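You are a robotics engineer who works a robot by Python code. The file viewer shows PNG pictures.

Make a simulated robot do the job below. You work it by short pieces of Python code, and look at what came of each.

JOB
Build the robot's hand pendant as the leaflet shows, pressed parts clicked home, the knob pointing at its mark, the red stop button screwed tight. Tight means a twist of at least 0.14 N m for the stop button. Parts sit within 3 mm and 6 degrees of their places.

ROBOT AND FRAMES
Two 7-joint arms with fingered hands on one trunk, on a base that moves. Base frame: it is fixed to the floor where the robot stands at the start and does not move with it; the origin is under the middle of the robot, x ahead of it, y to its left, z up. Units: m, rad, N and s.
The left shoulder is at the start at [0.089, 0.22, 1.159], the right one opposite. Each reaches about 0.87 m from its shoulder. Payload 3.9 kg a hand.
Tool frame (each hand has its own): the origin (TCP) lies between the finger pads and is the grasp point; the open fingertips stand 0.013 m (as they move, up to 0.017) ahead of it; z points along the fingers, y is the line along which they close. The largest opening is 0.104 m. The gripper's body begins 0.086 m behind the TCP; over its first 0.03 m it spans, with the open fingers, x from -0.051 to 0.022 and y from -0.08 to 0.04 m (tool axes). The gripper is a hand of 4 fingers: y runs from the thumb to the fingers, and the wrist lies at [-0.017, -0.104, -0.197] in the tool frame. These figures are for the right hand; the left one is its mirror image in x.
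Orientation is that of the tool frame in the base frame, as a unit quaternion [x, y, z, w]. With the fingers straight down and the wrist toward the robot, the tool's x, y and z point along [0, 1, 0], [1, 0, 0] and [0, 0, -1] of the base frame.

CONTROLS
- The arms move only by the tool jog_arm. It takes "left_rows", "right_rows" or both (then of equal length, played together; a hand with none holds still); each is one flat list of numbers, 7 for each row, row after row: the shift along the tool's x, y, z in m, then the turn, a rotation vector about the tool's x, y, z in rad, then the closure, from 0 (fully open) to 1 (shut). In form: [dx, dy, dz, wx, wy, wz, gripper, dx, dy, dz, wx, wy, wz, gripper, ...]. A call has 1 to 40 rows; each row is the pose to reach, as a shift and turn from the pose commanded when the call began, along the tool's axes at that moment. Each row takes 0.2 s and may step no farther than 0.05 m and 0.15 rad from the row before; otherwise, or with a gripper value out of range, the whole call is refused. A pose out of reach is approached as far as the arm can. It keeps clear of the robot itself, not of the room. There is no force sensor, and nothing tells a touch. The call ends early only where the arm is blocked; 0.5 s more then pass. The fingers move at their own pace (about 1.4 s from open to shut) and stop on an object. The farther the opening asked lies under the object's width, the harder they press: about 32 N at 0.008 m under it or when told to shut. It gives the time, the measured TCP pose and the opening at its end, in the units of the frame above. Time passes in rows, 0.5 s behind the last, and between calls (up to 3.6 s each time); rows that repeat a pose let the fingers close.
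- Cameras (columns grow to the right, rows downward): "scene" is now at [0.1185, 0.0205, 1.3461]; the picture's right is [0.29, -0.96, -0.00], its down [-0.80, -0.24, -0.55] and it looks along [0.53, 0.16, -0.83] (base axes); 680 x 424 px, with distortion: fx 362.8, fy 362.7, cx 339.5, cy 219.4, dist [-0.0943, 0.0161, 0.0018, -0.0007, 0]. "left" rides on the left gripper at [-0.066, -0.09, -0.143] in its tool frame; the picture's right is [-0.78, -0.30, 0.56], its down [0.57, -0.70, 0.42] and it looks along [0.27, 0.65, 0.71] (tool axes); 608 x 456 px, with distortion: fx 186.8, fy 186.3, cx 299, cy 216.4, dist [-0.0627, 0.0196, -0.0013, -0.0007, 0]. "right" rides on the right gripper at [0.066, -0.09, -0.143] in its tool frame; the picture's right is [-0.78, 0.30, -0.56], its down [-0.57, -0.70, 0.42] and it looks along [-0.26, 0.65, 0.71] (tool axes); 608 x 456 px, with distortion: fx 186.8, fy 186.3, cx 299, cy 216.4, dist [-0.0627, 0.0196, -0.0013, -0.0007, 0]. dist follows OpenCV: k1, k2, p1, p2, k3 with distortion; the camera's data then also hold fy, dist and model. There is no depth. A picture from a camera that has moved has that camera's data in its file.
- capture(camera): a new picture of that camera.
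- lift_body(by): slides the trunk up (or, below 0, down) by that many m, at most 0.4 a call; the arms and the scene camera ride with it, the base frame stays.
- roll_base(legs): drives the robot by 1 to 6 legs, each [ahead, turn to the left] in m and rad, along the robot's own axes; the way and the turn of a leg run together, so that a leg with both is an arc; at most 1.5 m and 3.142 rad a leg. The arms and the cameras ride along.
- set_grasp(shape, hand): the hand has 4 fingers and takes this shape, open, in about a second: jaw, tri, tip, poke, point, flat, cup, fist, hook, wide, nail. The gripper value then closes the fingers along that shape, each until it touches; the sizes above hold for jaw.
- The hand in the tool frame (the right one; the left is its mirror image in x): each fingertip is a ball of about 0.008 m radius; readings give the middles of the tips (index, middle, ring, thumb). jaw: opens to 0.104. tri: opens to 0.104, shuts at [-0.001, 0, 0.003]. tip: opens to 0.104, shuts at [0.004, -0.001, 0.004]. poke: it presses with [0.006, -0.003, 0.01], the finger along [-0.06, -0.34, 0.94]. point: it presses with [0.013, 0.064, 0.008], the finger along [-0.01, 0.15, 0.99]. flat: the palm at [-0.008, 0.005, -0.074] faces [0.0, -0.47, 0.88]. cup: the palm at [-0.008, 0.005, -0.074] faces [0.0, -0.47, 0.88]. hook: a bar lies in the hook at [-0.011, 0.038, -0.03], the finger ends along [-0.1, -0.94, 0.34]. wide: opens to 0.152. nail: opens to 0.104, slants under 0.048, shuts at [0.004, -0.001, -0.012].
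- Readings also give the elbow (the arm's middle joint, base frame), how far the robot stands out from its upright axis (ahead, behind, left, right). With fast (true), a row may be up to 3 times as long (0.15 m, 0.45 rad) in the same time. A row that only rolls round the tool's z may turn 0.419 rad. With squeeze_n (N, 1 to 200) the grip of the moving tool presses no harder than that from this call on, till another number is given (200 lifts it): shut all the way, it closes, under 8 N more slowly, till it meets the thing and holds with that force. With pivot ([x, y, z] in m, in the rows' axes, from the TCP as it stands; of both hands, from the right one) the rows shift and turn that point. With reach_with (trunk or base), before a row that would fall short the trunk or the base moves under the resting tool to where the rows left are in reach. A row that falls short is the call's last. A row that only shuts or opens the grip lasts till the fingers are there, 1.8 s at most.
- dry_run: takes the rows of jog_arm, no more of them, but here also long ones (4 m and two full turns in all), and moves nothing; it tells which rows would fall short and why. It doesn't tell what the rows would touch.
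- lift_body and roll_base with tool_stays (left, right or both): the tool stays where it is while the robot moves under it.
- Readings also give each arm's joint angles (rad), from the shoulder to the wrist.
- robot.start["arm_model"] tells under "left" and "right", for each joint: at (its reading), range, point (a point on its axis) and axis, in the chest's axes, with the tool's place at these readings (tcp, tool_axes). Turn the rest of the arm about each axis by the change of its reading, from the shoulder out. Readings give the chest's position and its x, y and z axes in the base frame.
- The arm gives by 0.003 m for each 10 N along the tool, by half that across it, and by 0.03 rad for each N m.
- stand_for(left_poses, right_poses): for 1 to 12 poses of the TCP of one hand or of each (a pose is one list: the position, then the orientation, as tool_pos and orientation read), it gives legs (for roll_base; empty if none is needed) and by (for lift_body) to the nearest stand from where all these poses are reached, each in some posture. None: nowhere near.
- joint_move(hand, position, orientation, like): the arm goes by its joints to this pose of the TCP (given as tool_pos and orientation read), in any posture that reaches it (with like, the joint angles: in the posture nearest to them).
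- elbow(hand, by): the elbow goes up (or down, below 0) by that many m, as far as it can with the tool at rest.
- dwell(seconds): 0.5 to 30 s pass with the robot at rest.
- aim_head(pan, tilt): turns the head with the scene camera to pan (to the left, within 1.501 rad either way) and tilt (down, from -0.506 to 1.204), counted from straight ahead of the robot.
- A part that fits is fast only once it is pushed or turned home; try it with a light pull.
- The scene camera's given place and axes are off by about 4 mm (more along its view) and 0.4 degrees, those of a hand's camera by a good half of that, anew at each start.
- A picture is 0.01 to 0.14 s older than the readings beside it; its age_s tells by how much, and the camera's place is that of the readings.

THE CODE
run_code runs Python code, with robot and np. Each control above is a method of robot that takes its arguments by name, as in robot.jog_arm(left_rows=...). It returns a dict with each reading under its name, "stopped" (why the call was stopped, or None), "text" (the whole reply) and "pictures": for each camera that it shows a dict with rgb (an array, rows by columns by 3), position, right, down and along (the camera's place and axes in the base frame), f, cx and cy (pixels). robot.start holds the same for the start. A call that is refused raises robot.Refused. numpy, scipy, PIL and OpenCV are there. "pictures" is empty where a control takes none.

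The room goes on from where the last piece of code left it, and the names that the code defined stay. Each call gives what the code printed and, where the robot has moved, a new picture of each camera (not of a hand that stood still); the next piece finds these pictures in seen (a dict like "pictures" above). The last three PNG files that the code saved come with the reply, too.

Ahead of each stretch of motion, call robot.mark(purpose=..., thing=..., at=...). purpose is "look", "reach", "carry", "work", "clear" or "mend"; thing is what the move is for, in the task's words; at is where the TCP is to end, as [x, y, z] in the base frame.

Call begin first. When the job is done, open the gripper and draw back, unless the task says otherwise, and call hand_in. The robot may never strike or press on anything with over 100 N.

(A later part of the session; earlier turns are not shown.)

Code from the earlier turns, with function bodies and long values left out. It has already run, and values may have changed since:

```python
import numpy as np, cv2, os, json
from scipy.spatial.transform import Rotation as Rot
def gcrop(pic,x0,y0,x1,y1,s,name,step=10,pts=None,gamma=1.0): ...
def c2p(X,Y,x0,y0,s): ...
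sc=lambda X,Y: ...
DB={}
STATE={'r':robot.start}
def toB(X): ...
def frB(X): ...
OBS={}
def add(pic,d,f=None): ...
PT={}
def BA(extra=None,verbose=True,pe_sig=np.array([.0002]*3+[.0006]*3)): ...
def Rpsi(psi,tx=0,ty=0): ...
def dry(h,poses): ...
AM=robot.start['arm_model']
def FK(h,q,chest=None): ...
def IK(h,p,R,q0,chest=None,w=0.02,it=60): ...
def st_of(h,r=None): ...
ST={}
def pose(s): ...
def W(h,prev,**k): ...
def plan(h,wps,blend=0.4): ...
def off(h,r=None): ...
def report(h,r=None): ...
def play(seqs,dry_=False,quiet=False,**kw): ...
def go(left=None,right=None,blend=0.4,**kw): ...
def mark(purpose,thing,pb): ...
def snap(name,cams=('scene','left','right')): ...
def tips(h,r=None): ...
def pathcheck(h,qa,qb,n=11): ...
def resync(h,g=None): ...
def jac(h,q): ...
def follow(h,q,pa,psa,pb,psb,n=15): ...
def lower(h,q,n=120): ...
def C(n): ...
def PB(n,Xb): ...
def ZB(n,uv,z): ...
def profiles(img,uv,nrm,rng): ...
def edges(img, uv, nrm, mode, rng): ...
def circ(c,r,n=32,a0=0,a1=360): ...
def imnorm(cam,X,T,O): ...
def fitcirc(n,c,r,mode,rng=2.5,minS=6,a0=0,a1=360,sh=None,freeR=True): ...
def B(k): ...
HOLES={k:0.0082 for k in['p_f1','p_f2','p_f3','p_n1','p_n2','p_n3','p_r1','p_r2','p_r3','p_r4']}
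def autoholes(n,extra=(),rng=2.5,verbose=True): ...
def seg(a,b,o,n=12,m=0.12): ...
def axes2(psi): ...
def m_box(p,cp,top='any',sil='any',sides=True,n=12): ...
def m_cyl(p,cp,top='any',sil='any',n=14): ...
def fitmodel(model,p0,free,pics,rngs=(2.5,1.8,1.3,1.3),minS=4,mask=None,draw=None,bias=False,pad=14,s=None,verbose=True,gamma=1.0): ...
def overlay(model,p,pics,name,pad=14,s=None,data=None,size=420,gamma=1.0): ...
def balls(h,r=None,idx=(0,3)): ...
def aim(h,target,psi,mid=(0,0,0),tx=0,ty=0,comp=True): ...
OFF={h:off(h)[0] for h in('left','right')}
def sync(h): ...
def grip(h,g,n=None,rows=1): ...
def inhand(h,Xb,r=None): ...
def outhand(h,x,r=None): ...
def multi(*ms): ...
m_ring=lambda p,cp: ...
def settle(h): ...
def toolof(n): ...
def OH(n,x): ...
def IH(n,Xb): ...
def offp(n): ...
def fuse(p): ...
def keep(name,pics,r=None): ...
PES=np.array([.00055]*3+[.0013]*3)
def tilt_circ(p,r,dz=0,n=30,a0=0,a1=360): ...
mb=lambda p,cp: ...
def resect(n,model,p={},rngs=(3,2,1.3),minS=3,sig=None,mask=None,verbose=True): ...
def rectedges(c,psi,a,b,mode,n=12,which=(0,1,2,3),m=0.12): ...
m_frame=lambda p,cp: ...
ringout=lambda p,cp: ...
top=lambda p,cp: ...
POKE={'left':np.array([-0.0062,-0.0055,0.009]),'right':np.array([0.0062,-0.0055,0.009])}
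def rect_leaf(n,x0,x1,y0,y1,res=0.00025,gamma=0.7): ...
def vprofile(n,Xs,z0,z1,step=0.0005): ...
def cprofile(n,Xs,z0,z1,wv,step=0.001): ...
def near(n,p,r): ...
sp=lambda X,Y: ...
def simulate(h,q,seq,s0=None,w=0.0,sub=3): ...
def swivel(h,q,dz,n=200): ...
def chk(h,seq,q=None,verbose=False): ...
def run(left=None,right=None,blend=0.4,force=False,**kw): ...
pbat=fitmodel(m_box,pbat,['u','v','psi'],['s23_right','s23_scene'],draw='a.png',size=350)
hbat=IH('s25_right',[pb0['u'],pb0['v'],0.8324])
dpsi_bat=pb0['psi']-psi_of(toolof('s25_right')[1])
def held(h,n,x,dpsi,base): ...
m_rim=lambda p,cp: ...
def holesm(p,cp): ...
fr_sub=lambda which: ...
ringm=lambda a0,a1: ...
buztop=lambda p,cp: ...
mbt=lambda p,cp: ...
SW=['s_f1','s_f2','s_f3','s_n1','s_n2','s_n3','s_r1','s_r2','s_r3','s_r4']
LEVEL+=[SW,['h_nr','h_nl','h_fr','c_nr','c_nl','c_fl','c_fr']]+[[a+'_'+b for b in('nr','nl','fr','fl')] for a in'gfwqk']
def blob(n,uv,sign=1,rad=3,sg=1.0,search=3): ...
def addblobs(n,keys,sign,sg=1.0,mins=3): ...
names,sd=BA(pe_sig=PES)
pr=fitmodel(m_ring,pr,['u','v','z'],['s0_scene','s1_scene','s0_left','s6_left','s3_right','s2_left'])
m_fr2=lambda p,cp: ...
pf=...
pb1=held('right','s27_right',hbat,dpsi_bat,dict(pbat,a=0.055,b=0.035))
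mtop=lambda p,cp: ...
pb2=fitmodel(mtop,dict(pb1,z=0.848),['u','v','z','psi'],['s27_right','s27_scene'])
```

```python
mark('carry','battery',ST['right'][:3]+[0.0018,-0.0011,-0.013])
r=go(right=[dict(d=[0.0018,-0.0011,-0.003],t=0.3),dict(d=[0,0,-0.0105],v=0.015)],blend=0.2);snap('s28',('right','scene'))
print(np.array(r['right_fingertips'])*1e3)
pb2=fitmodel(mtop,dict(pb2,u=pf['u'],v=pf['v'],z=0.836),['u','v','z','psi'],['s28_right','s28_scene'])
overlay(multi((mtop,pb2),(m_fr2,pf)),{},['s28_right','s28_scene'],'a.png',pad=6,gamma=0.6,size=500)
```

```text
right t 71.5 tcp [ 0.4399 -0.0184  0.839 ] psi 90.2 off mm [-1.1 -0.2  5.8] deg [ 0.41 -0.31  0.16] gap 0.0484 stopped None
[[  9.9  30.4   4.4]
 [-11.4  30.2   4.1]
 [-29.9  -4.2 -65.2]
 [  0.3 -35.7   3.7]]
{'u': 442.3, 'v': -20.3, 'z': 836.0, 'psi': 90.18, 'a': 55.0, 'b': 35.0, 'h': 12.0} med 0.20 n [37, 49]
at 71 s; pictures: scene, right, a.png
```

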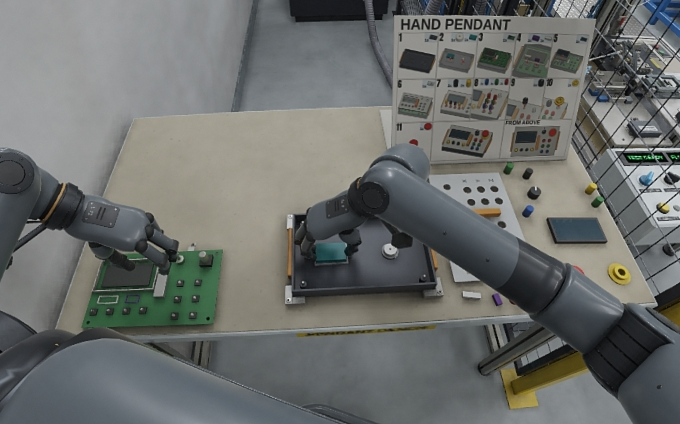

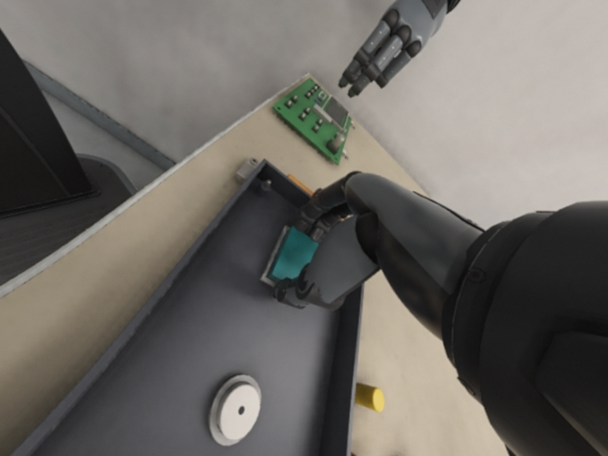

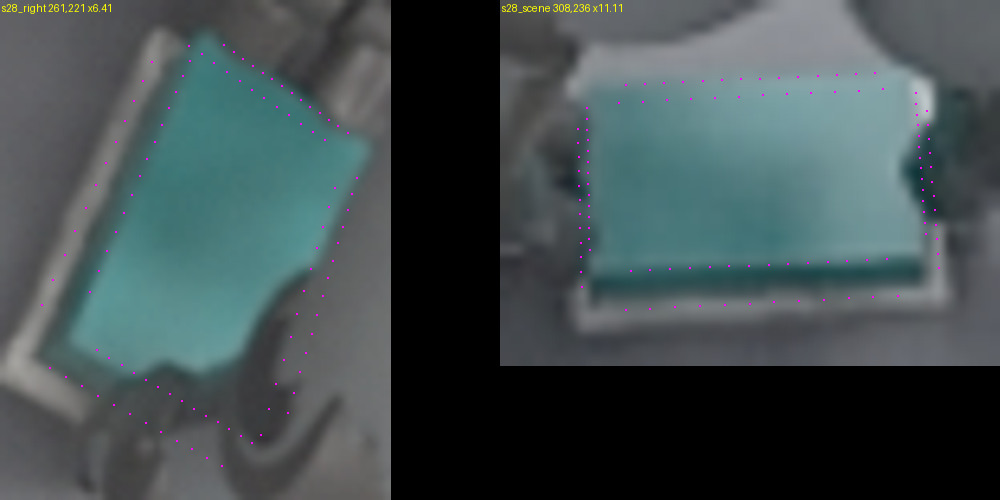

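```python
r=grip('right',0.36);snap('s29',('right','scene'))
def tray_static(p,cp): return ringm(100,300)(p,cp)+[circ([pr['u'],pr['v'],0.8358],0.012,24)+('-',)]
resect('s29_scene',multi((lambda p,cp:[circ(B(k),HOLES[k],16)+('+',) for k in('p_f1','p_f2','p_f3','p_n2','p_n3','p_stop')],{}),(tray_static,{})))
fitmodel(mtop,dict(pb2,u=pf['u'],v=pf['v'],z=0.836),['v','z','psi'],['s29_scene'])
OFF['right']=np.array([-0.0007,0.0003,0.0025])
tg=aim('right',[pf['u'],pf['v'],0.836],90,POKE['right'])
mark('work','battery',tg)
r=go(right=[dict(z=tg[2]+0.01,v=0.06),dict(p=tg+[0,0,0.028],psi=90,v=0.08)],blend=0.2)
r=robot.set_grasp(shape='poke',hand='right');STATE['r']=r;ST['right'][6]=0
r=go(right=[dict(p=tg+[0,0,0.003],v=0.06),dict(p=tg+[0,0,-0.013],v=0.02)],blend=0.2,squeeze_n=200);print(np.array(r['right_fingertips'])*1e3)
tg=aim('right',[pr['u'],pr['v'],0.836],90,POKE['right'])
mark('work','buzzer',tg)
r=run(right=[dict(z=tg[2]+0.02,v=0.08),dict(p=tg+[0,0.002,0.02]),dict(p=tg+[0,0,0.003],v=0.06),dict(p=tg+[0,0,-0.015],v=0.02)],blend=0.2);print(np.array(r['right_fingertips'])*1e3)
snap('s30',('right','scene'))
```

```text
right t 73.0 tcp [ 0.4417 -0.0164  0.8369] psi 90.0 off mm [0.7 1.8 3.7] deg [ 0.2  -0.16  0.03] gap 0.0681 stopped None
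[[ 11.   41.5   3.9]
 [-10.8  42.1   3.9]
 [-29.9  -7.1 -55.1]
 [  0.2 -43.3   3.2]]
resect s29_scene [-0.2  0.2 -0.8 -0.   0.  -1.2] n 137 med 0.10
{'u': 441.4, 'v': -20.0, 'z': 836.1, 'psi': 90.42, 'a': 55.0, 'b': 35.0, 'h': 12.0} med 0.15 n [49]
right t 74.3 tcp [ 0.4475 -0.0148  0.8735] psi 90.2 off mm [-0.8  0.5  3. ] deg [ 0.2  -0.16  0.16] gap 0.0672 stopped None
right t 78.0 tcp [ 0.4489 -0.0119  0.8473] psi 90.2 off mm [ 0.6  3.4 17.8] deg [ 0.75 -0.37  0.16] gap 0.0 stopped None
[[  6.   -3.8   1.4]
 [-10.7  -2.6 -44.9]
 [-30.1  -7.4 -54.6]
 [  6.7  -4.9 -39.8]]
right t 80.6 tcp [ 0.4491 -0.1223  0.8465] psi 90.0 off mm [ 0.5  2.8 19. ] deg [ 0.48 -0.56  0.03] gap 0.0 stopped None
[[  6.   -3.8   1.4]
 [-10.7  -2.6 -44.9]
 [-30.1  -7.4 -54.6]
 [  6.7  -4.5 -40.5]]
at 81 s; pictures: scene, right
```

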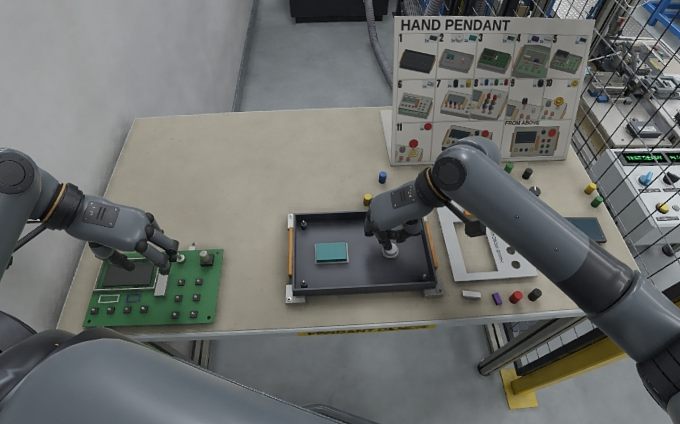

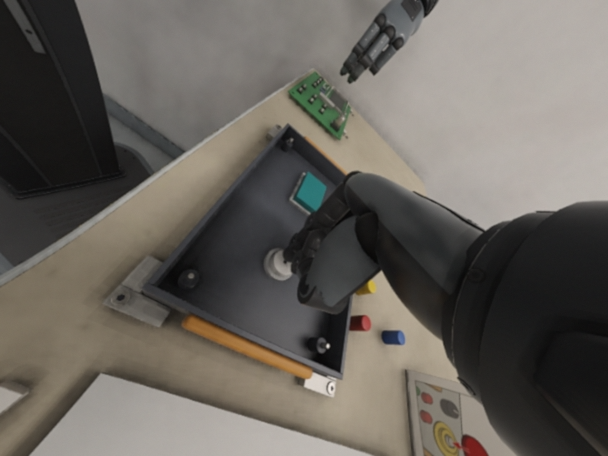

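```python
POKE={'left':np.array([-0.006,-0.0038,0.011]),'right':np.array([0.006,-0.0038,0.011])}
mcan=lambda p,cp:rectedges([p['u'],p['v'],p['z']],p['psi'],p['a'],p['b'],'-',n=12)
pcan=fitmodel(mcan,dict(u=0.388,v=0.283,z=0.8383,psi=0.4,a=0.044,b=0.018),['u','v','z','a','b'],['s26_scene','s0_scene','s23_scene','s27_left','s26_left','s27_right'])
OFF['left']=np.array([0.0009,0.0012,0.002])
tgp=aim('left',[pcan['u'],pcan['v'],0.8375],-179.6,[0,-0.001,0.0038])
wl=[dict(p=tgp+[0,0,0.04],psi=-179.6,g=0.43)]
wr=[dict(z=0.90,v=0.12),dict(p=[0.35,-0.29,0.925],psi=80)]
chk('left',plan('left',wl+[dict(p=tgp),dict(z=0.89),dict(p=[0.43,0.12,0.90]),dict(p=[0.442,-0.09,0.90]),dict(z=0.85)]),verbose=True)
mark('reach','board',tgp+[0,0,0.04])
r=run(left=wl,right=wr);print(toB(r['left_elbow']),r['left_joint angles']);snap('s31')
print(tips('left')[[0,1,3]])
```

```text
{'u': 388.0, 'v': 283.0, 'z': 838.4, 'psi': 0.4, 'a': 44.0, 'b': 18.0} med 0.10 n [48, 48, 48, 46, 36, 48]
left {'wall': -0.015, 'fence': 0.499, 'elbow_bench': 0.108, 'j6': -2.007, 'lim': 0.0} end q [ 0.67  0.51 -0.75  1.64  1.48 -1.9  -1.71] elbow [0.37 0.2  1.04]
Traceback (most recent call last):
  File "code65", line 11, in <module>
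    r=run(left=wl,right=wr);print(toB(r['left_elbow']),r['left_joint angles']);snap('s31')
  File "code54", line 22, in run
    if not force and(m['wall']<0.015 or m['fence']<0.012 or m['elbow_bench']<0.0):raise RuntimeError((h,m))
                                                                                  ^^^^^^^^^^^^^^^^^^^^^^^^^
RuntimeError: ('left', {'wall': -0.018, 'fence': 0.859, 'elbow_bench': 0.156, 'j6': -2.007, 'lim': 0.0})
at 81 s; pictures: none, as the robot has not moved
```

```python
seq=plan('left',wl+[dict(p=tgp)])
for s,o in list(zip(seq,simulate('left',np.array(STATE['r']['left_joint angles']),seq)))[1::3]:print(np.round(s[:4],2),np.round(o[0],2),'%.3f'%o[1],np.round(o[2],2),np.round(o[3],2))
qe=o[0];r0=STATE['r'];lo,hi=np.array(AM['left']['range']).T
for up in(0,0.08,0.16):
  STATE['r']=dict(r0);STATE['r']['chest position']=list(np.array(r0['chest position'])+[0,0,up])
  for ps,seed in((-179.6,qe),(0.4,[0.2,0.6,-0.6,2.4,0.0,-1.5,0.3])):
    q,e,er,pts=IK('left',frB(tgp),Rpsi(ps),seed,w=0.001,it=30)
    for dz in(0.001,-0.05,-0.1):
        q2=swivel('left',q,dz);P,R,pts,_=FK('left',q2)
        print(up,ps,dz,'%.3f'%np.linalg.norm(toB(P)-tgp),np.round(q2,2),np.round(toB(pts[3]),3))
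STATE['r']=r0
```

```text
[  0.39   0.28   0.91 -97.37] [-0.64  0.68  0.62  2.3   1.61 -1.71 -1.25] 0.000 [0.07 0.41 1.05] [0.42 0.38 1.1 ]
[   0.39    0.28    0.9  -119.92] [-0.56  0.81  0.52  2.21  1.67 -1.85 -1.52] 0.000 [0.11 0.42 1.07] [0.46 0.36 1.1 ]
[   0.39    0.28    0.89 -142.5 ] [-0.48  0.91  0.39  2.17  1.67 -1.97 -1.79] 0.000 [0.14 0.43 1.08] [0.48 0.33 1.09]
[   0.39    0.28    0.88 -165.08] [-0.42  1.05  0.23  2.17  1.64 -2.01 -2.06] 0.001 [0.17 0.44 1.1 ] [0.49 0.29 1.08]
[   0.39    0.28    0.85 -179.6 ] [-0.36  1.11  0.03  2.14  1.51 -1.97 -2.28] 0.000 [0.19 0.44 1.11] [0.49 0.27 1.05]
0 -179.6 0.001 0.000 [-0.35  1.18 -0.03  2.13  1.53 -1.9  -2.29] [0.199 0.447 1.119]
0 -179.6 -0.05 0.004 [-0.35  1.02  0.03  2.13  1.43 -2.01 -2.3 ] [0.183 0.432 1.084]
0 -179.6 -0.1 0.004 [-0.35  1.02  0.03  2.13  1.43 -2.01 -2.3 ] [0.183 0.432 1.084]
0 0.4 0.001 0.000 [-1.09  0.59  0.09  2.47  0.11 -0.79  0.7 ] [-0.044  0.389  1.118]
0 0.4 -0.05 0.000 [-0.99  0.27  0.13  2.49  0.19 -0.92  0.34] [-0.066  0.316  1.062]
0 0.4 -0.1 0.000 [-0.84 -0.11  0.23  2.51  0.22 -1.09 -0.05] [-0.056  0.212  1.012]
0.08 -179.6 0.001 0.000 [-0.26  1.08 -0.26  1.95  1.36 -1.78 -2.38] [0.206 0.428 1.166]
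0.08 -179.6 -0.05 0.001 [-0.29  0.8  -0.09  1.93  1.13 -2.01 -2.46] [0.17  0.392 1.109]
0.08 -179.6 -0.1 0.007 [-0.29  0.76 -0.07  1.93  1.1  -2.01 -2.48] [0.166 0.386 1.102]
0.08 0.4 0.001 0.000 [-0.98  0.6  -0.07  2.21 -0.08 -0.63  0.84] [-0.025  0.388  1.172]
0.08 0.4 -0.05 0.000 [-0.91  0.18  0.07  2.25  0.12 -0.75  0.27] [-0.057  0.29   1.117]
0.08 0.4 -0.1 0.008 [-0.64 -0.4   0.41  2.29  0.22 -1.   -0.44] [-0.015  0.125  1.069]
0.16 -179.6 0.001 0.000 [-0.15  0.96 -0.44  1.7   1.24 -1.67 -2.48] [0.216 0.401 1.211]
0.16 -179.6 -0.05 0.000 [-0.22  0.64 -0.16  1.66  0.92 -1.91 -2.62] [0.172 0.354 1.156]
0.16 -179.6 -0.1 0.022 [-0.16  0.22  0.17  1.58  0.36 -2.01 -2.95] [0.149 0.253 1.107]
0.16 0.4 0.001 0.000 [-0.85  0.54 -0.16  1.92 -0.24 -0.48  0.95] [-0.005  0.372  1.215]
0.16 0.4 -0.05 0.000 [-0.78  0.01  0.12  1.99  0.14 -0.62  0.06] [-0.038  0.241  1.163]
0.16 0.4 -0.1 0.014 [-0.54 -0.4   0.5   2.04  0.28 -0.83 -0.56] [0.005 0.123 1.139]
at 81 s; pictures: none, as the robot has not moved
```

```python
r0=STATE['r'];sv=ST['left'].copy();q0=np.array(r0['left_joint angles'])
full=[dict(p=tgp+[0,0,0.04],psi=-179.6,g=0.43),dict(p=tgp),dict(z=0.885),dict(p=[0.43,0.12,0.895]),dict(p=[0.442,-0.09,0.895]),dict(z=0.853)]
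for up in(0.12,0.16,0.2):
  for dz in(0,-0.03,-0.05):
    STATE['r']=dict(r0);STATE['r']['chest position']=list(np.array(r0['chest position'])+[0,0,up]);ST['left']=sv.copy();ST['left'][2]+=up
    q=swivel('left',q0,dz) if dz else q0
    for nm,w in(('turn on the way',full),('down first',[dict(p=tgp+[0,0,0.06],psi=-120)]+full)):
        print(up,dz,nm,end=' ');chk('left',plan('left',w),q,True)
STATE['r']=r0;ST['left']=sv
```

```text
0.12 0 turn on the way left {'wall': 0.008, 'fence': 0.499, 'elbow_bench': 0.135, 'j6': -1.986, 'lim': 0.021} end q [ 0.54  0.28 -0.7   1.3   1.15 -1.83 -1.99] elbow [0.33 0.16 1.12]
0.12 0 down first left {'wall': 0.014, 'fence': 0.499, 'elbow_bench': 0.135, 'j6': -1.99, 'lim': 0.017} end q [ 0.54  0.28 -0.7   1.3   1.14 -1.83 -1.99] elbow [0.33 0.16 1.12]
0.12 -0.03 turn on the way left {'wall': 0.026, 'fence': 0.499, 'elbow_bench': 0.135, 'j6': -2.007, 'lim': 0.0} end q [ 0.53  0.27 -0.68  1.3   1.12 -1.84 -2.  ] elbow [0.32 0.16 1.12]
0.12 -0.03 down first left {'wall': 0.029, 'fence': 0.499, 'elbow_bench': 0.135, 'j6': -2.007, 'lim': 0.0} end q [ 0.53  0.27 -0.68  1.3   1.12 -1.84 -2.  ] elbow [0.32 0.16 1.12]
0.12 -0.05 turn on the way left {'wall': 0.031, 'fence': 0.499, 'elbow_bench': 0.135, 'j6': -2.007, 'lim': 0.0} end q [ 0.53  0.27 -0.68  1.3   1.12 -1.84 -2.  ] elbow [0.32 0.16 1.12]
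0.12 -0.05 down first left {'wall': 0.037, 'fence': 0.499, 'elbow_bench': 0.135, 'j6': -2.007, 'lim': 0.0} end q [ 0.53  0.27 -0.68  1.3   1.12 -1.84 -2.  ] elbow [0.32 0.16 1.12]
0.16 0 turn on the way left {'wall': 0.012, 'fence': 0.499, 'elbow_bench': 0.135, 'j6': -1.923, 'lim': 0.084} end q [ 0.56  0.22 -0.72  1.13  1.09 -1.75 -2.09] elbow [0.32 0.14 1.16]
0.16 0 down first left {'wall': 0.026, 'fence': 0.499, 'elbow_bench': 0.135, 'j6': -1.928, 'lim': 0.079} end q [ 0.55  0.22 -0.71  1.13  1.09 -1.75 -2.09] elbow [0.32 0.14 1.16]
0.16 -0.03 turn on the way left {'wall': 0.033, 'fence': 0.499, 'elbow_bench': 0.135, 'j6': -1.977, 'lim': 0.03} end q [ 0.53  0.19 -0.66  1.12  1.03 -1.78 -2.11] elbow [0.31 0.14 1.15]
0.16 -0.03 down first left {'wall': 0.04, 'fence': 0.499, 'elbow_bench': 0.135, 'j6': -1.985, 'lim': 0.022} end q [ 0.53  0.18 -0.65  1.12  1.02 -1.78 -2.11] elbow [0.31 0.14 1.15]
0.16 -0.05 turn on the way left {'wall': 0.042, 'fence': 0.499, 'elbow_bench': 0.135, 'j6': -2.003, 'lim': 0.004} end q [ 0.52  0.17 -0.63  1.11  0.99 -1.79 -2.12] elbow [0.31 0.13 1.15]
0.16 -0.05 down first left {'wall': 0.048, 'fence': 0.499, 'elbow_bench': 0.135, 'j6': -2.007, 'lim': 0.0} end q [ 0.52  0.16 -0.63  1.11  0.99 -1.8  -2.12] elbow [0.31 0.13 1.15]
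0.2 0 turn on the way left {'wall': 0.015, 'fence': 0.499, 'elbow_bench': 0.135, 'j6': -1.852, 'lim': 0.155} end q [ 0.6   0.14 -0.73  0.9   1.06 -1.65 -2.2 ] elbow [0.32 0.12 1.2 ]
0.2 0 down first left {'wall': 0.028, 'fence': 0.499, 'elbow_bench': 0.135, 'j6': -1.86, 'lim': 0.148} end q [ 0.6   0.14 -0.72  0.9   1.05 -1.66 -2.21] elbow [0.32 0.12 1.2 ]
0.2 -0.03 turn on the way left {'wall': 0.038, 'fence': 0.499, 'elbow_bench': 0.135, 'j6': -1.9, 'lim': 0.108} end q [ 0.58  0.11 -0.67  0.89  1.   -1.67 -2.22] elbow [0.31 0.11 1.2 ]
0.2 -0.03 down first left {'wall': 0.054, 'fence': 0.499, 'elbow_bench': 0.135, 'j6': -1.91, 'lim': 0.097} end q [ 0.58  0.11 -0.66  0.88  0.98 -1.68 -2.22] elbow [0.31 0.11 1.2 ]
0.2 -0.05 turn on the way left {'wall': 0.049, 'fence': 0.499, 'elbow_bench': 0.135, 'j6': -1.936, 'lim': 0.071} end q [ 0.58  0.1  -0.64  0.88  0.96 -1.69 -2.23] elbow [0.31 0.11 1.2 ]
0.2 -0.05 down first left {'wall': 0.061, 'fence': 0.499, 'elbow_bench': 0.135, 'j6': -1.934, 'lim': 0.073} end q [ 0.57  0.09 -0.63  0.88  0.95 -1.69 -2.23] elbow [0.31 0.11 1.2 ]
at 81 s; pictures: none, as the robot has not moved
```

```python
mark('clear','buzzer',[0.35,-0.29,0.925])
r=run(right=wr)
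r=robot.set_grasp(shape='tip',hand='right');STATE['r']=r;ST['right'][6]=0
snap('s31')
mark('reach','board',ST['left'][:3])
r=robot.lift_body(by=0.16,tool_stays='both');STATE['r']=r;print(r['stopped'],r['chest position'],toB(r['left_elbow']),r['left_joint angles'])
for h in ST:report(h)
q0=np.array(r['left_joint angles'])
for dz in(0,-0.02,-0.035):chk('left',plan('left',full),swivel('left',q0,dz) if dz else q0,True)
```

```text
right t 83.1 tcp [ 0.3506 -0.2891  0.929 ] psi 80.3 off mm [0.6 0.9 4. ] deg [ 0.43 -0.6   0.31] gap 0.0 stopped None
None [0.0007, -0.0007, 1.3877] [0.0631 0.3715 1.182 ] [-0.609, 0.557, 0.316, 2.009, 1.321, -1.428, -1.445]
left t 87.0 tcp [0.3914 0.2753 0.9111] psi -90.2 off mm [1.4 0.3 1.1] deg [ 0.42  0.39 -0.11] gap 0.0423 stopped None
right t 87.0 tcp [ 0.3496 -0.2906  0.9269] psi 80.1 off mm [-0.4 -0.6  1.9] deg [ 0.44 -0.12  0.08] gap 0.0958 stopped None
left {'wall': 0.026, 'fence': 0.499, 'elbow_bench': 0.135, 'j6': -1.931, 'lim': 0.077} end q [ 0.54  0.23 -0.71  1.16  1.09 -1.76 -2.08] elbow [0.32 0.14 1.15]
left {'wall': 0.038, 'fence': 0.499, 'elbow_bench': 0.135, 'j6': -1.98, 'lim': 0.027} end q [ 0.52  0.19 -0.66  1.15  1.02 -1.79 -2.1 ] elbow [0.31 0.14 1.15]
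left {'wall': 0.049, 'fence': 0.499, 'elbow_bench': 0.135, 'j6': -2.007, 'lim': 0.0} end q [ 0.51  0.17 -0.63  1.15  0.99 -1.8  -2.11] elbow [0.31 0.14 1.15]
at 87 s; pictures: scene, right, left
```

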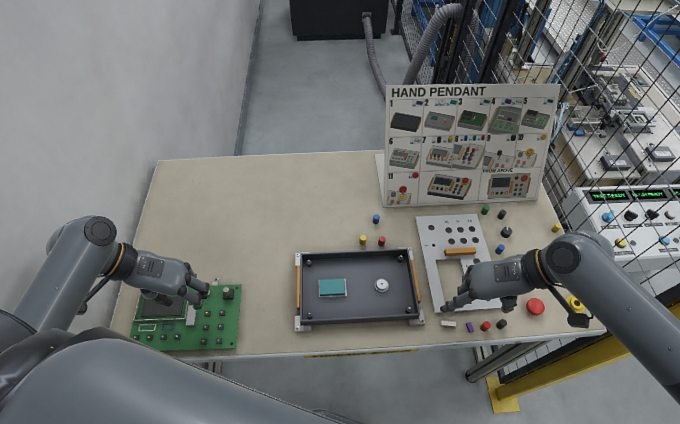

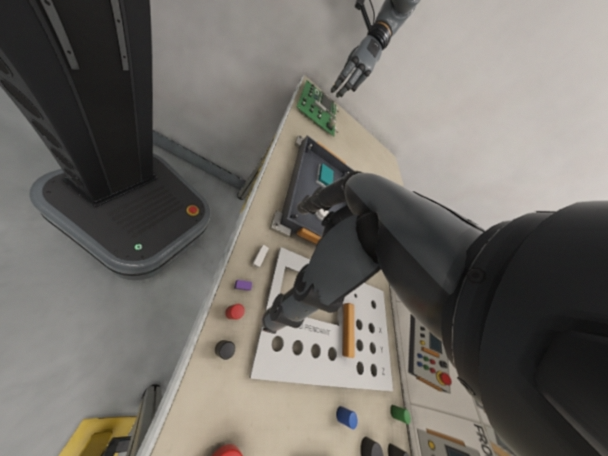

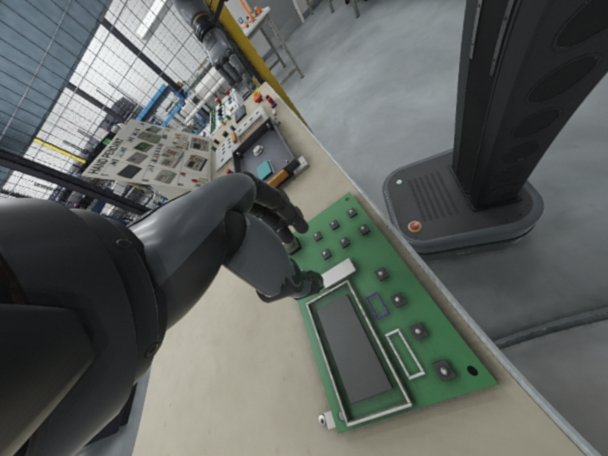

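```python
snap('s32')
mark('reach','board',tgp+[0,0,0.025])
r=robot.elbow(hand='left',by=-0.02);STATE['r']=r;print(toB(r['left_elbow']))
r=run(left=[dict(p=tgp+[0,0,0.045],psi=-179.6,g=0.46),dict(p=tgp+[0,0,0.022],v=0.08)]);print(toB(r['left_elbow']),r['left_joint angles'],tips('left')[[0,1,3]]);snap('s33')
pc2=fitmodel(mcan,pcan,['u','v','psi'],['s33_left'])
overlay(multi((mcan,pcan),(balls('left',idx=(0,1,3)),{})),{},['s33_left','s33_scene'],'a.png',pad=25,gamma=0.7,size=500)
```

```text
[0.0632 0.3534 1.1647]
left t 93.3 tcp [0.387  0.2819 0.8648] psi -179.5 off mm [0.9 0.1 3.5] deg [0.31 0.35 0.06] gap 0.0553 stopped None
[0.216  0.4084 1.2225] [-0.197, 0.984, -0.368, 1.789, 1.257, -1.724, -2.449] [[0.3512 0.2916 0.8613]
 [0.3512 0.2705 0.861 ]
 [0.4247 0.2821 0.8615]]
{'u': 388.2, 'v': 283.2, 'z': 838.4, 'psi': 0.37, 'a': 44.0, 'b': 18.0} med 0.10 n [44]
at 93 s; pictures: scene, left, a.png
```

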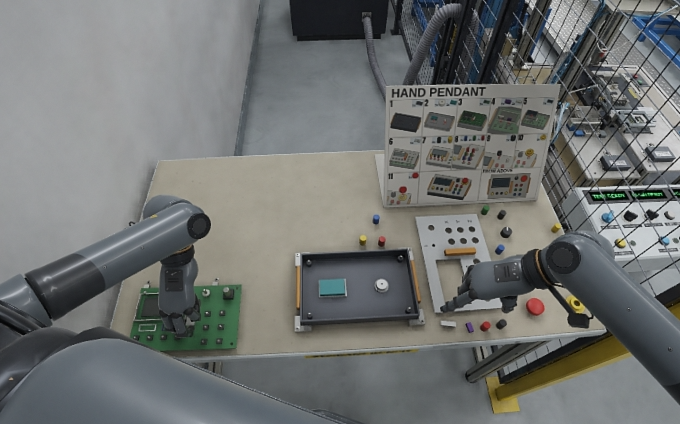

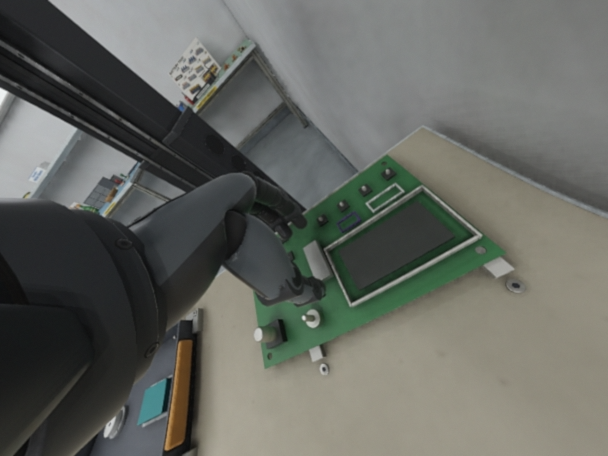

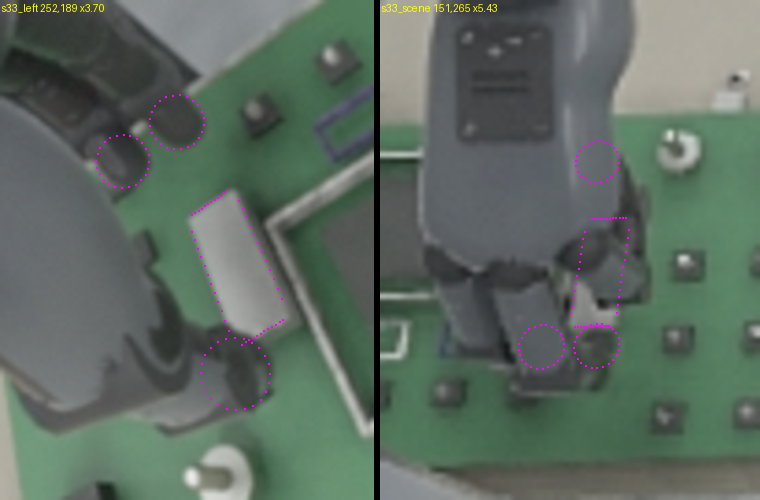

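```python
p,R=toolof('s33_left');p=toB(p);print(p)
d=np.array([pc2['u']-0.0003,pc2['v']+0.0004,0.8372+0.0035])-p;print(d)
mark('reach','board',ST['left'][:3]+d)
r=run(left=[dict(d=[d[0],d[1],d[2]*0.4],v=0.04),dict(d=[0,0,d[2]*0.6],v=0.03)],blend=0.2);print(tips('left')[[0,1,3]]);snap('s34',('left',));offp('s34_left')
overlay(multi((mcan,pcan),(balls('left',idx=(0,1,3)),{})),{},['s34_left'],'a.png',pad=25,gamma=0.7,size=600)
```

```text
[0.3868 0.2821 0.8648]
[ 0.001   0.0015 -0.0241]
left t 94.7 tcp [0.389  0.2831 0.8426] psi -179.5 off mm [ 1.9 -0.2  5.4] deg [0.35 0.1  0.12] gap 0.0554 stopped None
[[0.3532 0.2928 0.8389]
 [0.3532 0.2717 0.8386]
 [0.4267 0.2833 0.8394]]
s34_left tcp [0.3885 0.2843 0.8428] off [1.4 0.9 5.6] [0.39 0.07 0.19]
at 95 s; pictures: scene, left, a.png
```

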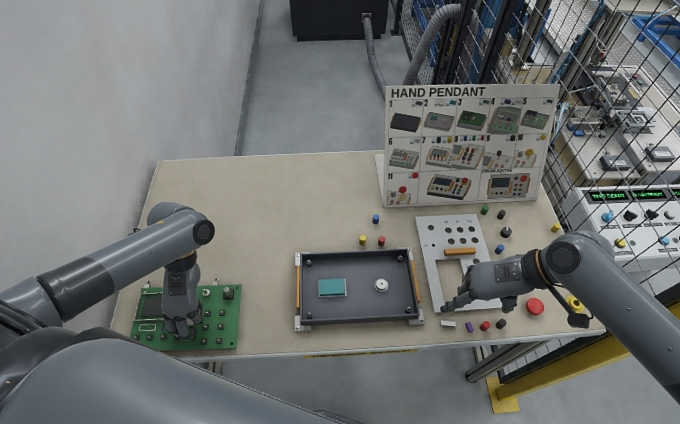

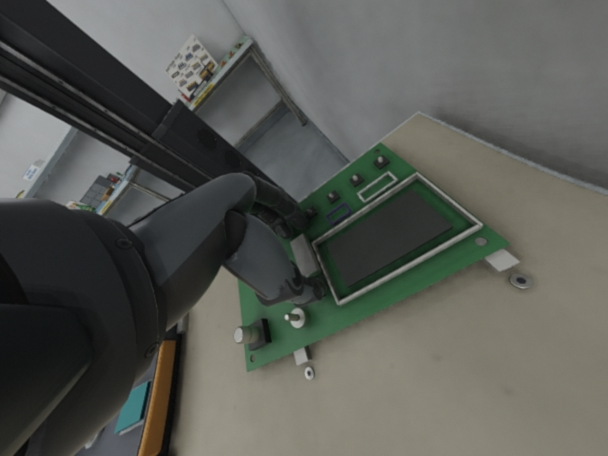

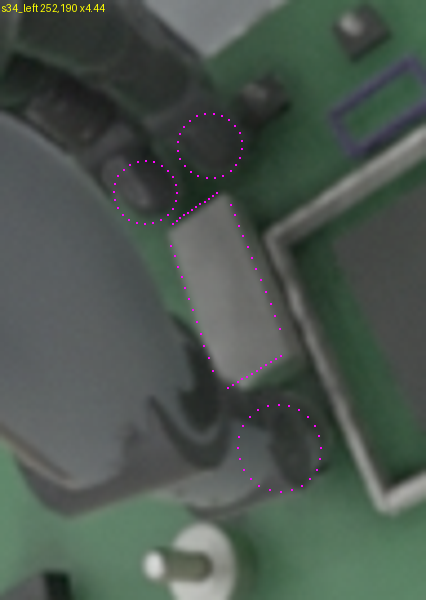

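```python
r=grip('left',1.0,25);print(tips('left')[[0,1,3]]);snap('s35',('left',))
mark('carry','board',ST['left'][:3]+[0,0,0.014])
r=go(left=[dict(d=[0,0,0.014],v=0.02)],blend=0.2);print(np.array(r['left_fingertips'])*1e3);snap('s36')
# board model in its own frame
PC0=(B('h_fr')+B('h_nl'))/2;PC0[2]=0.830;PPSI=0.37;print(PC0)
def Rz(a):return Rot.from_rotvec([0,0,np.radians(a)]).as_matrix()
PL={k:Rz(PPSI).T@(B(k)-PC0) for k in PT if k[:2] in('s_','h_','c_','g_','f_','w_','q_','k_') or k in('pot','stud')}
def Rb(p):return Rot.from_rotvec(np.radians([p.get('tx',0),p.get('ty',0),0])).as_matrix()@Rz(p['psi'])
def place(E,p):
    R=Rb(p);c=np.array([p['u'],p['v'],p['z']]);return [(e[0]@R.T+c,e[1]@R.T,e[2]@R.T,e[3]) for e in E]
cen=lambda a:np.mean([PL[a+'_'+b] for b in('nr','nl','fr','fl')],0)
GREEN=[0.5,-1,0.5]
E_out=rectedges([0,0,0],0,0.1415,0.2325,GREEN,n=24,m=0.04)
E_frm=rectedges(cen('f'),0,0.0603,0.1129,'ridge',n=16)
E_wh=rectedges(cen('w'),0,0.0123,0.035,'ridge',n=6,m=0.25)
E_can=rectedges(cen('g'),0,0.044,0.018,'-',n=6,which=(1,3))
E_hole=[circ([a*0.0621,b*0.1062,0],0.0032,10)+('any',) for a in(1,-1) for b in(1,-1)]
m_pcb=lambda p,cp:place(E_out+E_frm+E_wh+E_can,p)
ppcb0=fitmodel(m_pcb,dict(u=PC0[0],v=PC0[1],z=0.83,psi=PPSI,tx=0,ty=0),['u','v','z','psi','tx','ty'],['s35_left'])
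ppcb=fitmodel(m_pcb,dict(ppcb0,z=0.841),['u','v','z','psi','tx','ty'],['s36_left'],rngs=(6,4,2.5,1.5,1.3))
overlay(m_pcb,ppcb,['s36_left','s36_scene'],'a.png',size=650)
```

```text
left t 97.4 tcp [0.3886 0.2851 0.842 ] psi -179.5 off mm [1.5 1.7 4.8] deg [ 0.32 -0.06  0.12] gap 0.0473 stopped None
[[ -8.7  28.9   3.4]
 [ 10.9  29.9   3.9]
 [ 29.9  -7.  -54.2]
 [ -0.5 -34.8   3.4]]
[[0.3596 0.2935 0.8386]
 [0.3588 0.2739 0.838 ]
 [0.4234 0.2859 0.8386]]
left t 99.0 tcp [0.3873 0.2836 0.855 ] psi -179.4 off mm [0.2 0.3 3.8] deg [0.28 0.19 0.22] gap 0.0218 stopped None
[[ -8.2  19.5   4.2]
 [ 10.7  18.7   3.4]
 [ 30.4  -6.8 -55.9]
 [  0.  -14.6   2.7]]
[0.388  0.2982 0.83  ]
{'u': 388.0, 'v': 298.4, 'z': 828.9, 'psi': 0.44, 'tx': 0.4, 'ty': -0.17} med 0.20 n [164]
{'u': 387.3, 'v': 297.9, 'z': 829.4, 'psi': 0.37, 'tx': 0.47, 'ty': -0.11} med 0.12 n [163]
at 99 s; pictures: scene, left, a.png
```

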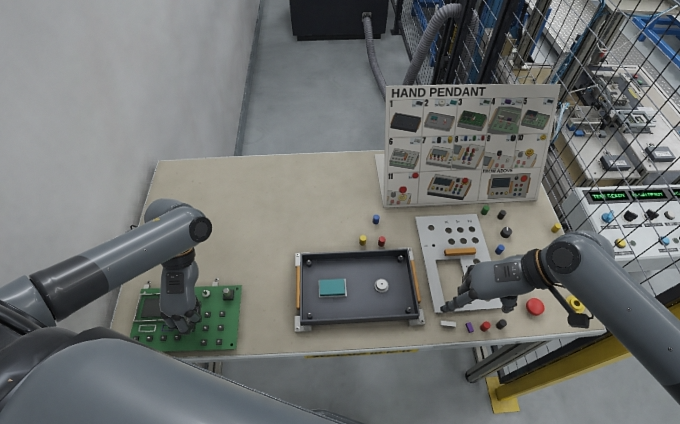

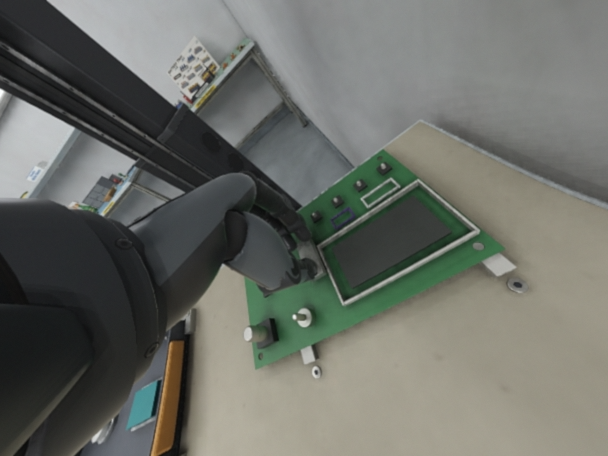

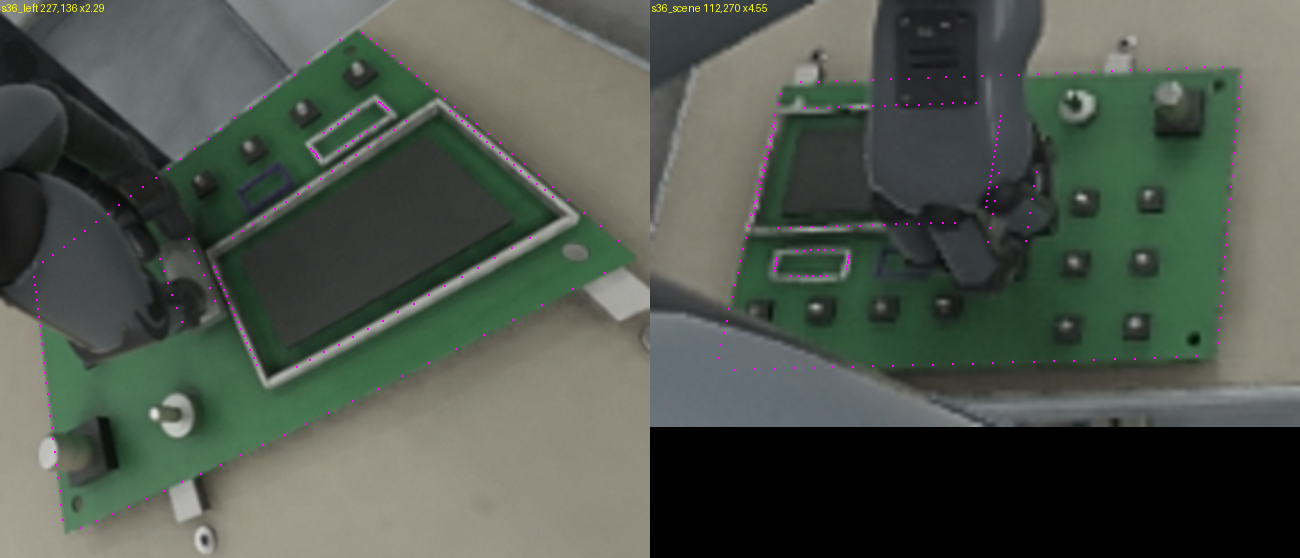

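```python
mark('mend','board',ST['left'][:3]+[0,0,-0.0117])
r=grip('left',0.50)
r=go(left=[dict(d=[-0.0003,0,-0.0117],v=0.02)],blend=0.2);print(tips('left')[[0,1,3]]);snap('s37',('left',));offp('s37_left')
r=grip('left',1.0,30);print(tips('left')[[0,1,3]]);snap('s38',('left',));offp('s38_left')
overlay(multi((mcan,pcan),(balls('left',idx=(0,1,3)),{})),{},['s35_left','s38_left'],'a.png',pad=15,gamma=0.6,size=600)
```

```text
left t 100.0 tcp [0.3872 0.2838 0.8548] psi -179.4 off mm [0.1 0.5 3.6] deg [0.28 0.19 0.22] gap 0.0495 stopped None
[[-10.8  32.6   3.9]
 [ 11.1  33.8   3.7]
 [ 29.4  -7.  -54.2]
 [  0.3 -34.1   2.8]]
left t 101.1 tcp [0.3878 0.2845 0.8422] psi -179.4 off mm [0.9 1.2 2.7] deg [0.28 0.19 0.22] gap 0.0496 stopped None
[[0.355  0.295  0.8385]
 [0.3541 0.2731 0.8386]
 [0.4218 0.2846 0.8393]]
s37_left tcp [0.3871 0.2845 0.8422] off [0.2 1.2 2.7] [0.34 0.18 0.21]
left t 101.8 tcp [0.3877 0.2843 0.8425] psi -179.5 off mm [0.8 1.  3. ] deg [ 0.32 -0.06  0.12] gap 0.0422 stopped None
[[ -8.8  30.5   3.5]
 [ 11.1  29.    4. ]
 [ 29.4  -7.  -54.2]
 [  0.4 -29.1   3.5]]
[[0.3571 0.2929 0.839 ]
 [0.3588 0.273  0.8384]
 [0.4168 0.2842 0.839 ]]
s38_left tcp [0.3873 0.2845 0.8424] off [0.5 1.2 2.9] [ 0.39 -0.08  0.11]
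at 102 s; pictures: scene, left, a.png
```

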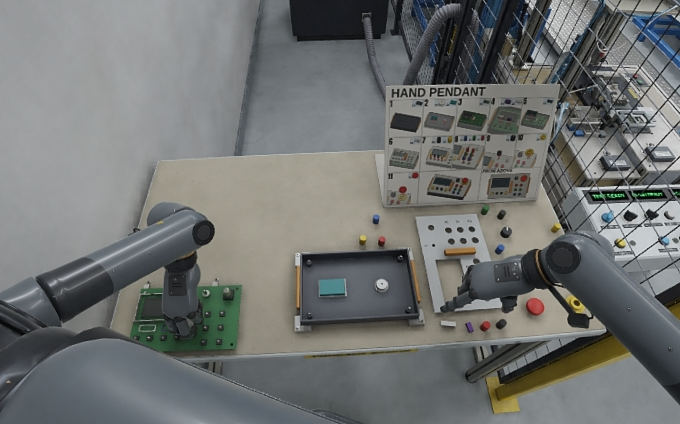

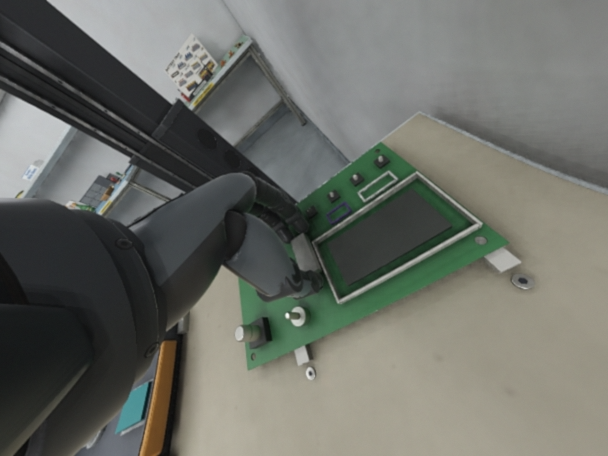

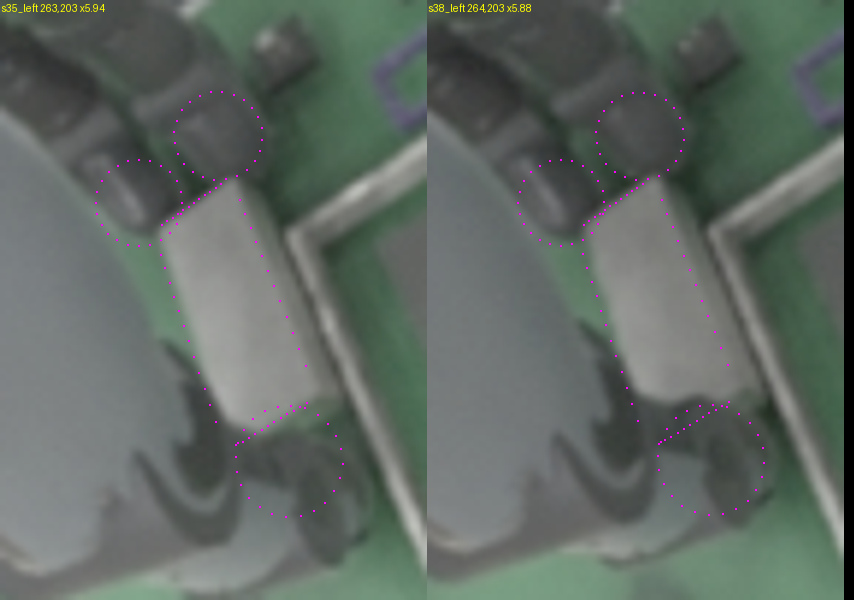

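```python
mark('carry','board',ST['left'][:3]+[0,0,0.012])
r=go(left=[dict(t=0.3),dict(d=[0,0,0.012],v=0.012)],blend=0.2);print(np.array(r['left_fingertips'])*1e3);snap('s39')
ppcb=fitmodel(m_pcb,dict(ppcb0,z=0.839),['u','v','z','psi','tx','ty'],['s39_left'],rngs=(6,4,2.5,1.5,1.3))
overlay(m_pcb,ppcb,['s39_left','s39_scene'],'a.png',size=650)
```

```text
left t 103.8 tcp [0.3874 0.2841 0.8529] psi -179.4 off mm [0.5 0.8 1.4] deg [0.38 0.26 0.22] gap 0.0248 stopped None
[[ -8.4  20.    3.1]
 [ 10.7  24.1   3.7]
 [ 29.9  -4.7 -64.2]
 [  2.9 -18.5   2.2]]
{'u': 381.7, 'v': 298.7, 'z': 831.6, 'psi': -4.88, 'tx': -1.74, 'ty': -5.25} med 0.29 n [110]
at 104 s; pictures: scene, left, a.png
```

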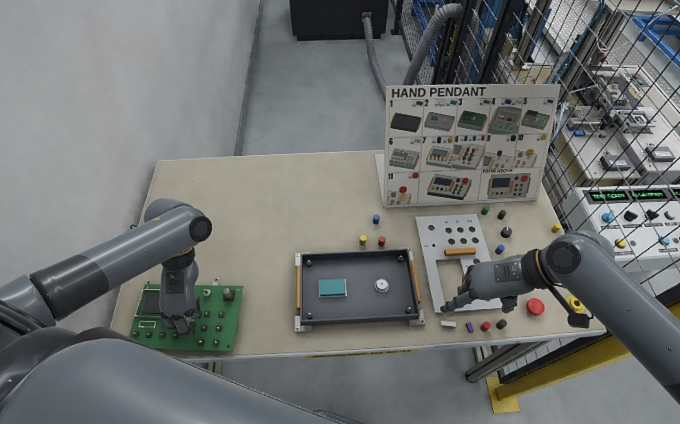

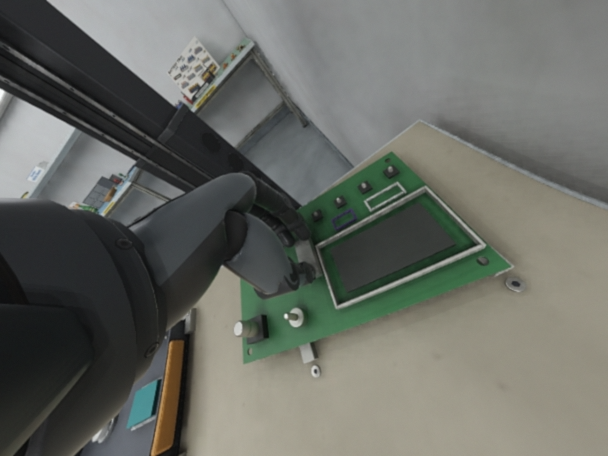

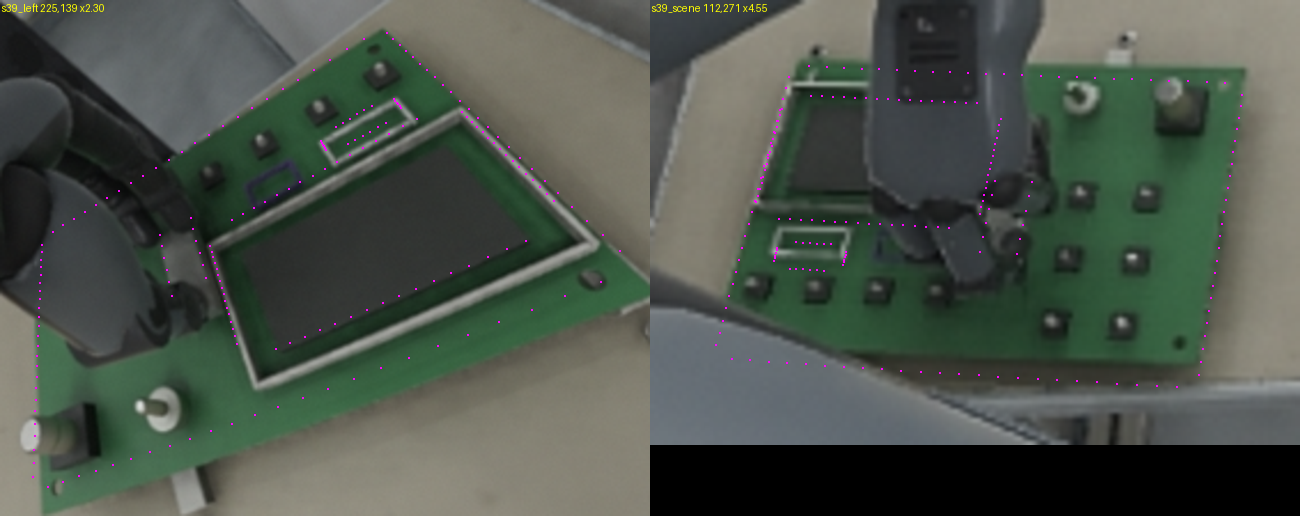

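```python
f=lambda X,Y:c2p(X,Y,225,139,2.30)
a=ZB('s39_left',f(591,280),0.83);b=ZB('s39_left',f(57,488),0.83);c=ZB('s39_left',f(374,49),0.83);print(a,b,c)
ps=np.degrees(np.arctan2(a[1]-b[1],a[0]-b[0]))-90;cc=(b+c)/2;print(ps,cc)
ppcb=fitmodel(m_pcb,dict(ppcb0,u=cc[0],v=cc[1],z=0.83,psi=ps,tx=0,ty=0),['u','v','z','psi','tx','ty'],['s39_left'],rngs=(3,2.5,1.5,1.3))
ppcb=fitmodel(m_pcb,dict(ppcb,z=0.83,tx=0,ty=0),['u','v','psi'],['s39_left','s39_scene'])
overlay(m_pcb,ppcb,['s39_left','s39_scene'],'a.png',size=600)
cg=Rb(ppcb)@cen('g')+[ppcb['u'],ppcb['v'],ppcb['z']];print(cg,tips('left'))
gcrop(DB['s27_right'],325,60,375,110,14,'b.png',gamma=0.6)
gcrop(DB['s31_right'],255,280,315,340,12,'c.png',gamma=0.6)
```

```text
[0.4584 0.3996 0.83  ] [0.4417 0.1805 0.83  ] [0.3358 0.408  0.83  ]
-4.362205325903318 [0.3887 0.2942 0.83  ]
{'u': 389.7, 'v': 298.0, 'z': 833.3, 'psi': -3.96, 'tx': -1.65, 'ty': -0.66} med 0.12 n [159]
{'u': 389.1, 'v': 298.3, 'z': 830.0, 'psi': -3.99, 'tx': 0.0, 'ty': 0.0} med 0.40 n [135, 128]
[0.3878 0.2832 0.8383] [[0.3673 0.2923 0.8499]
 [0.3634 0.2732 0.8492]
 [0.3927 0.2539 0.9169]
 [0.4059 0.2815 0.8506]]
at 104 s; pictures: a.png, b.png, c.png
```

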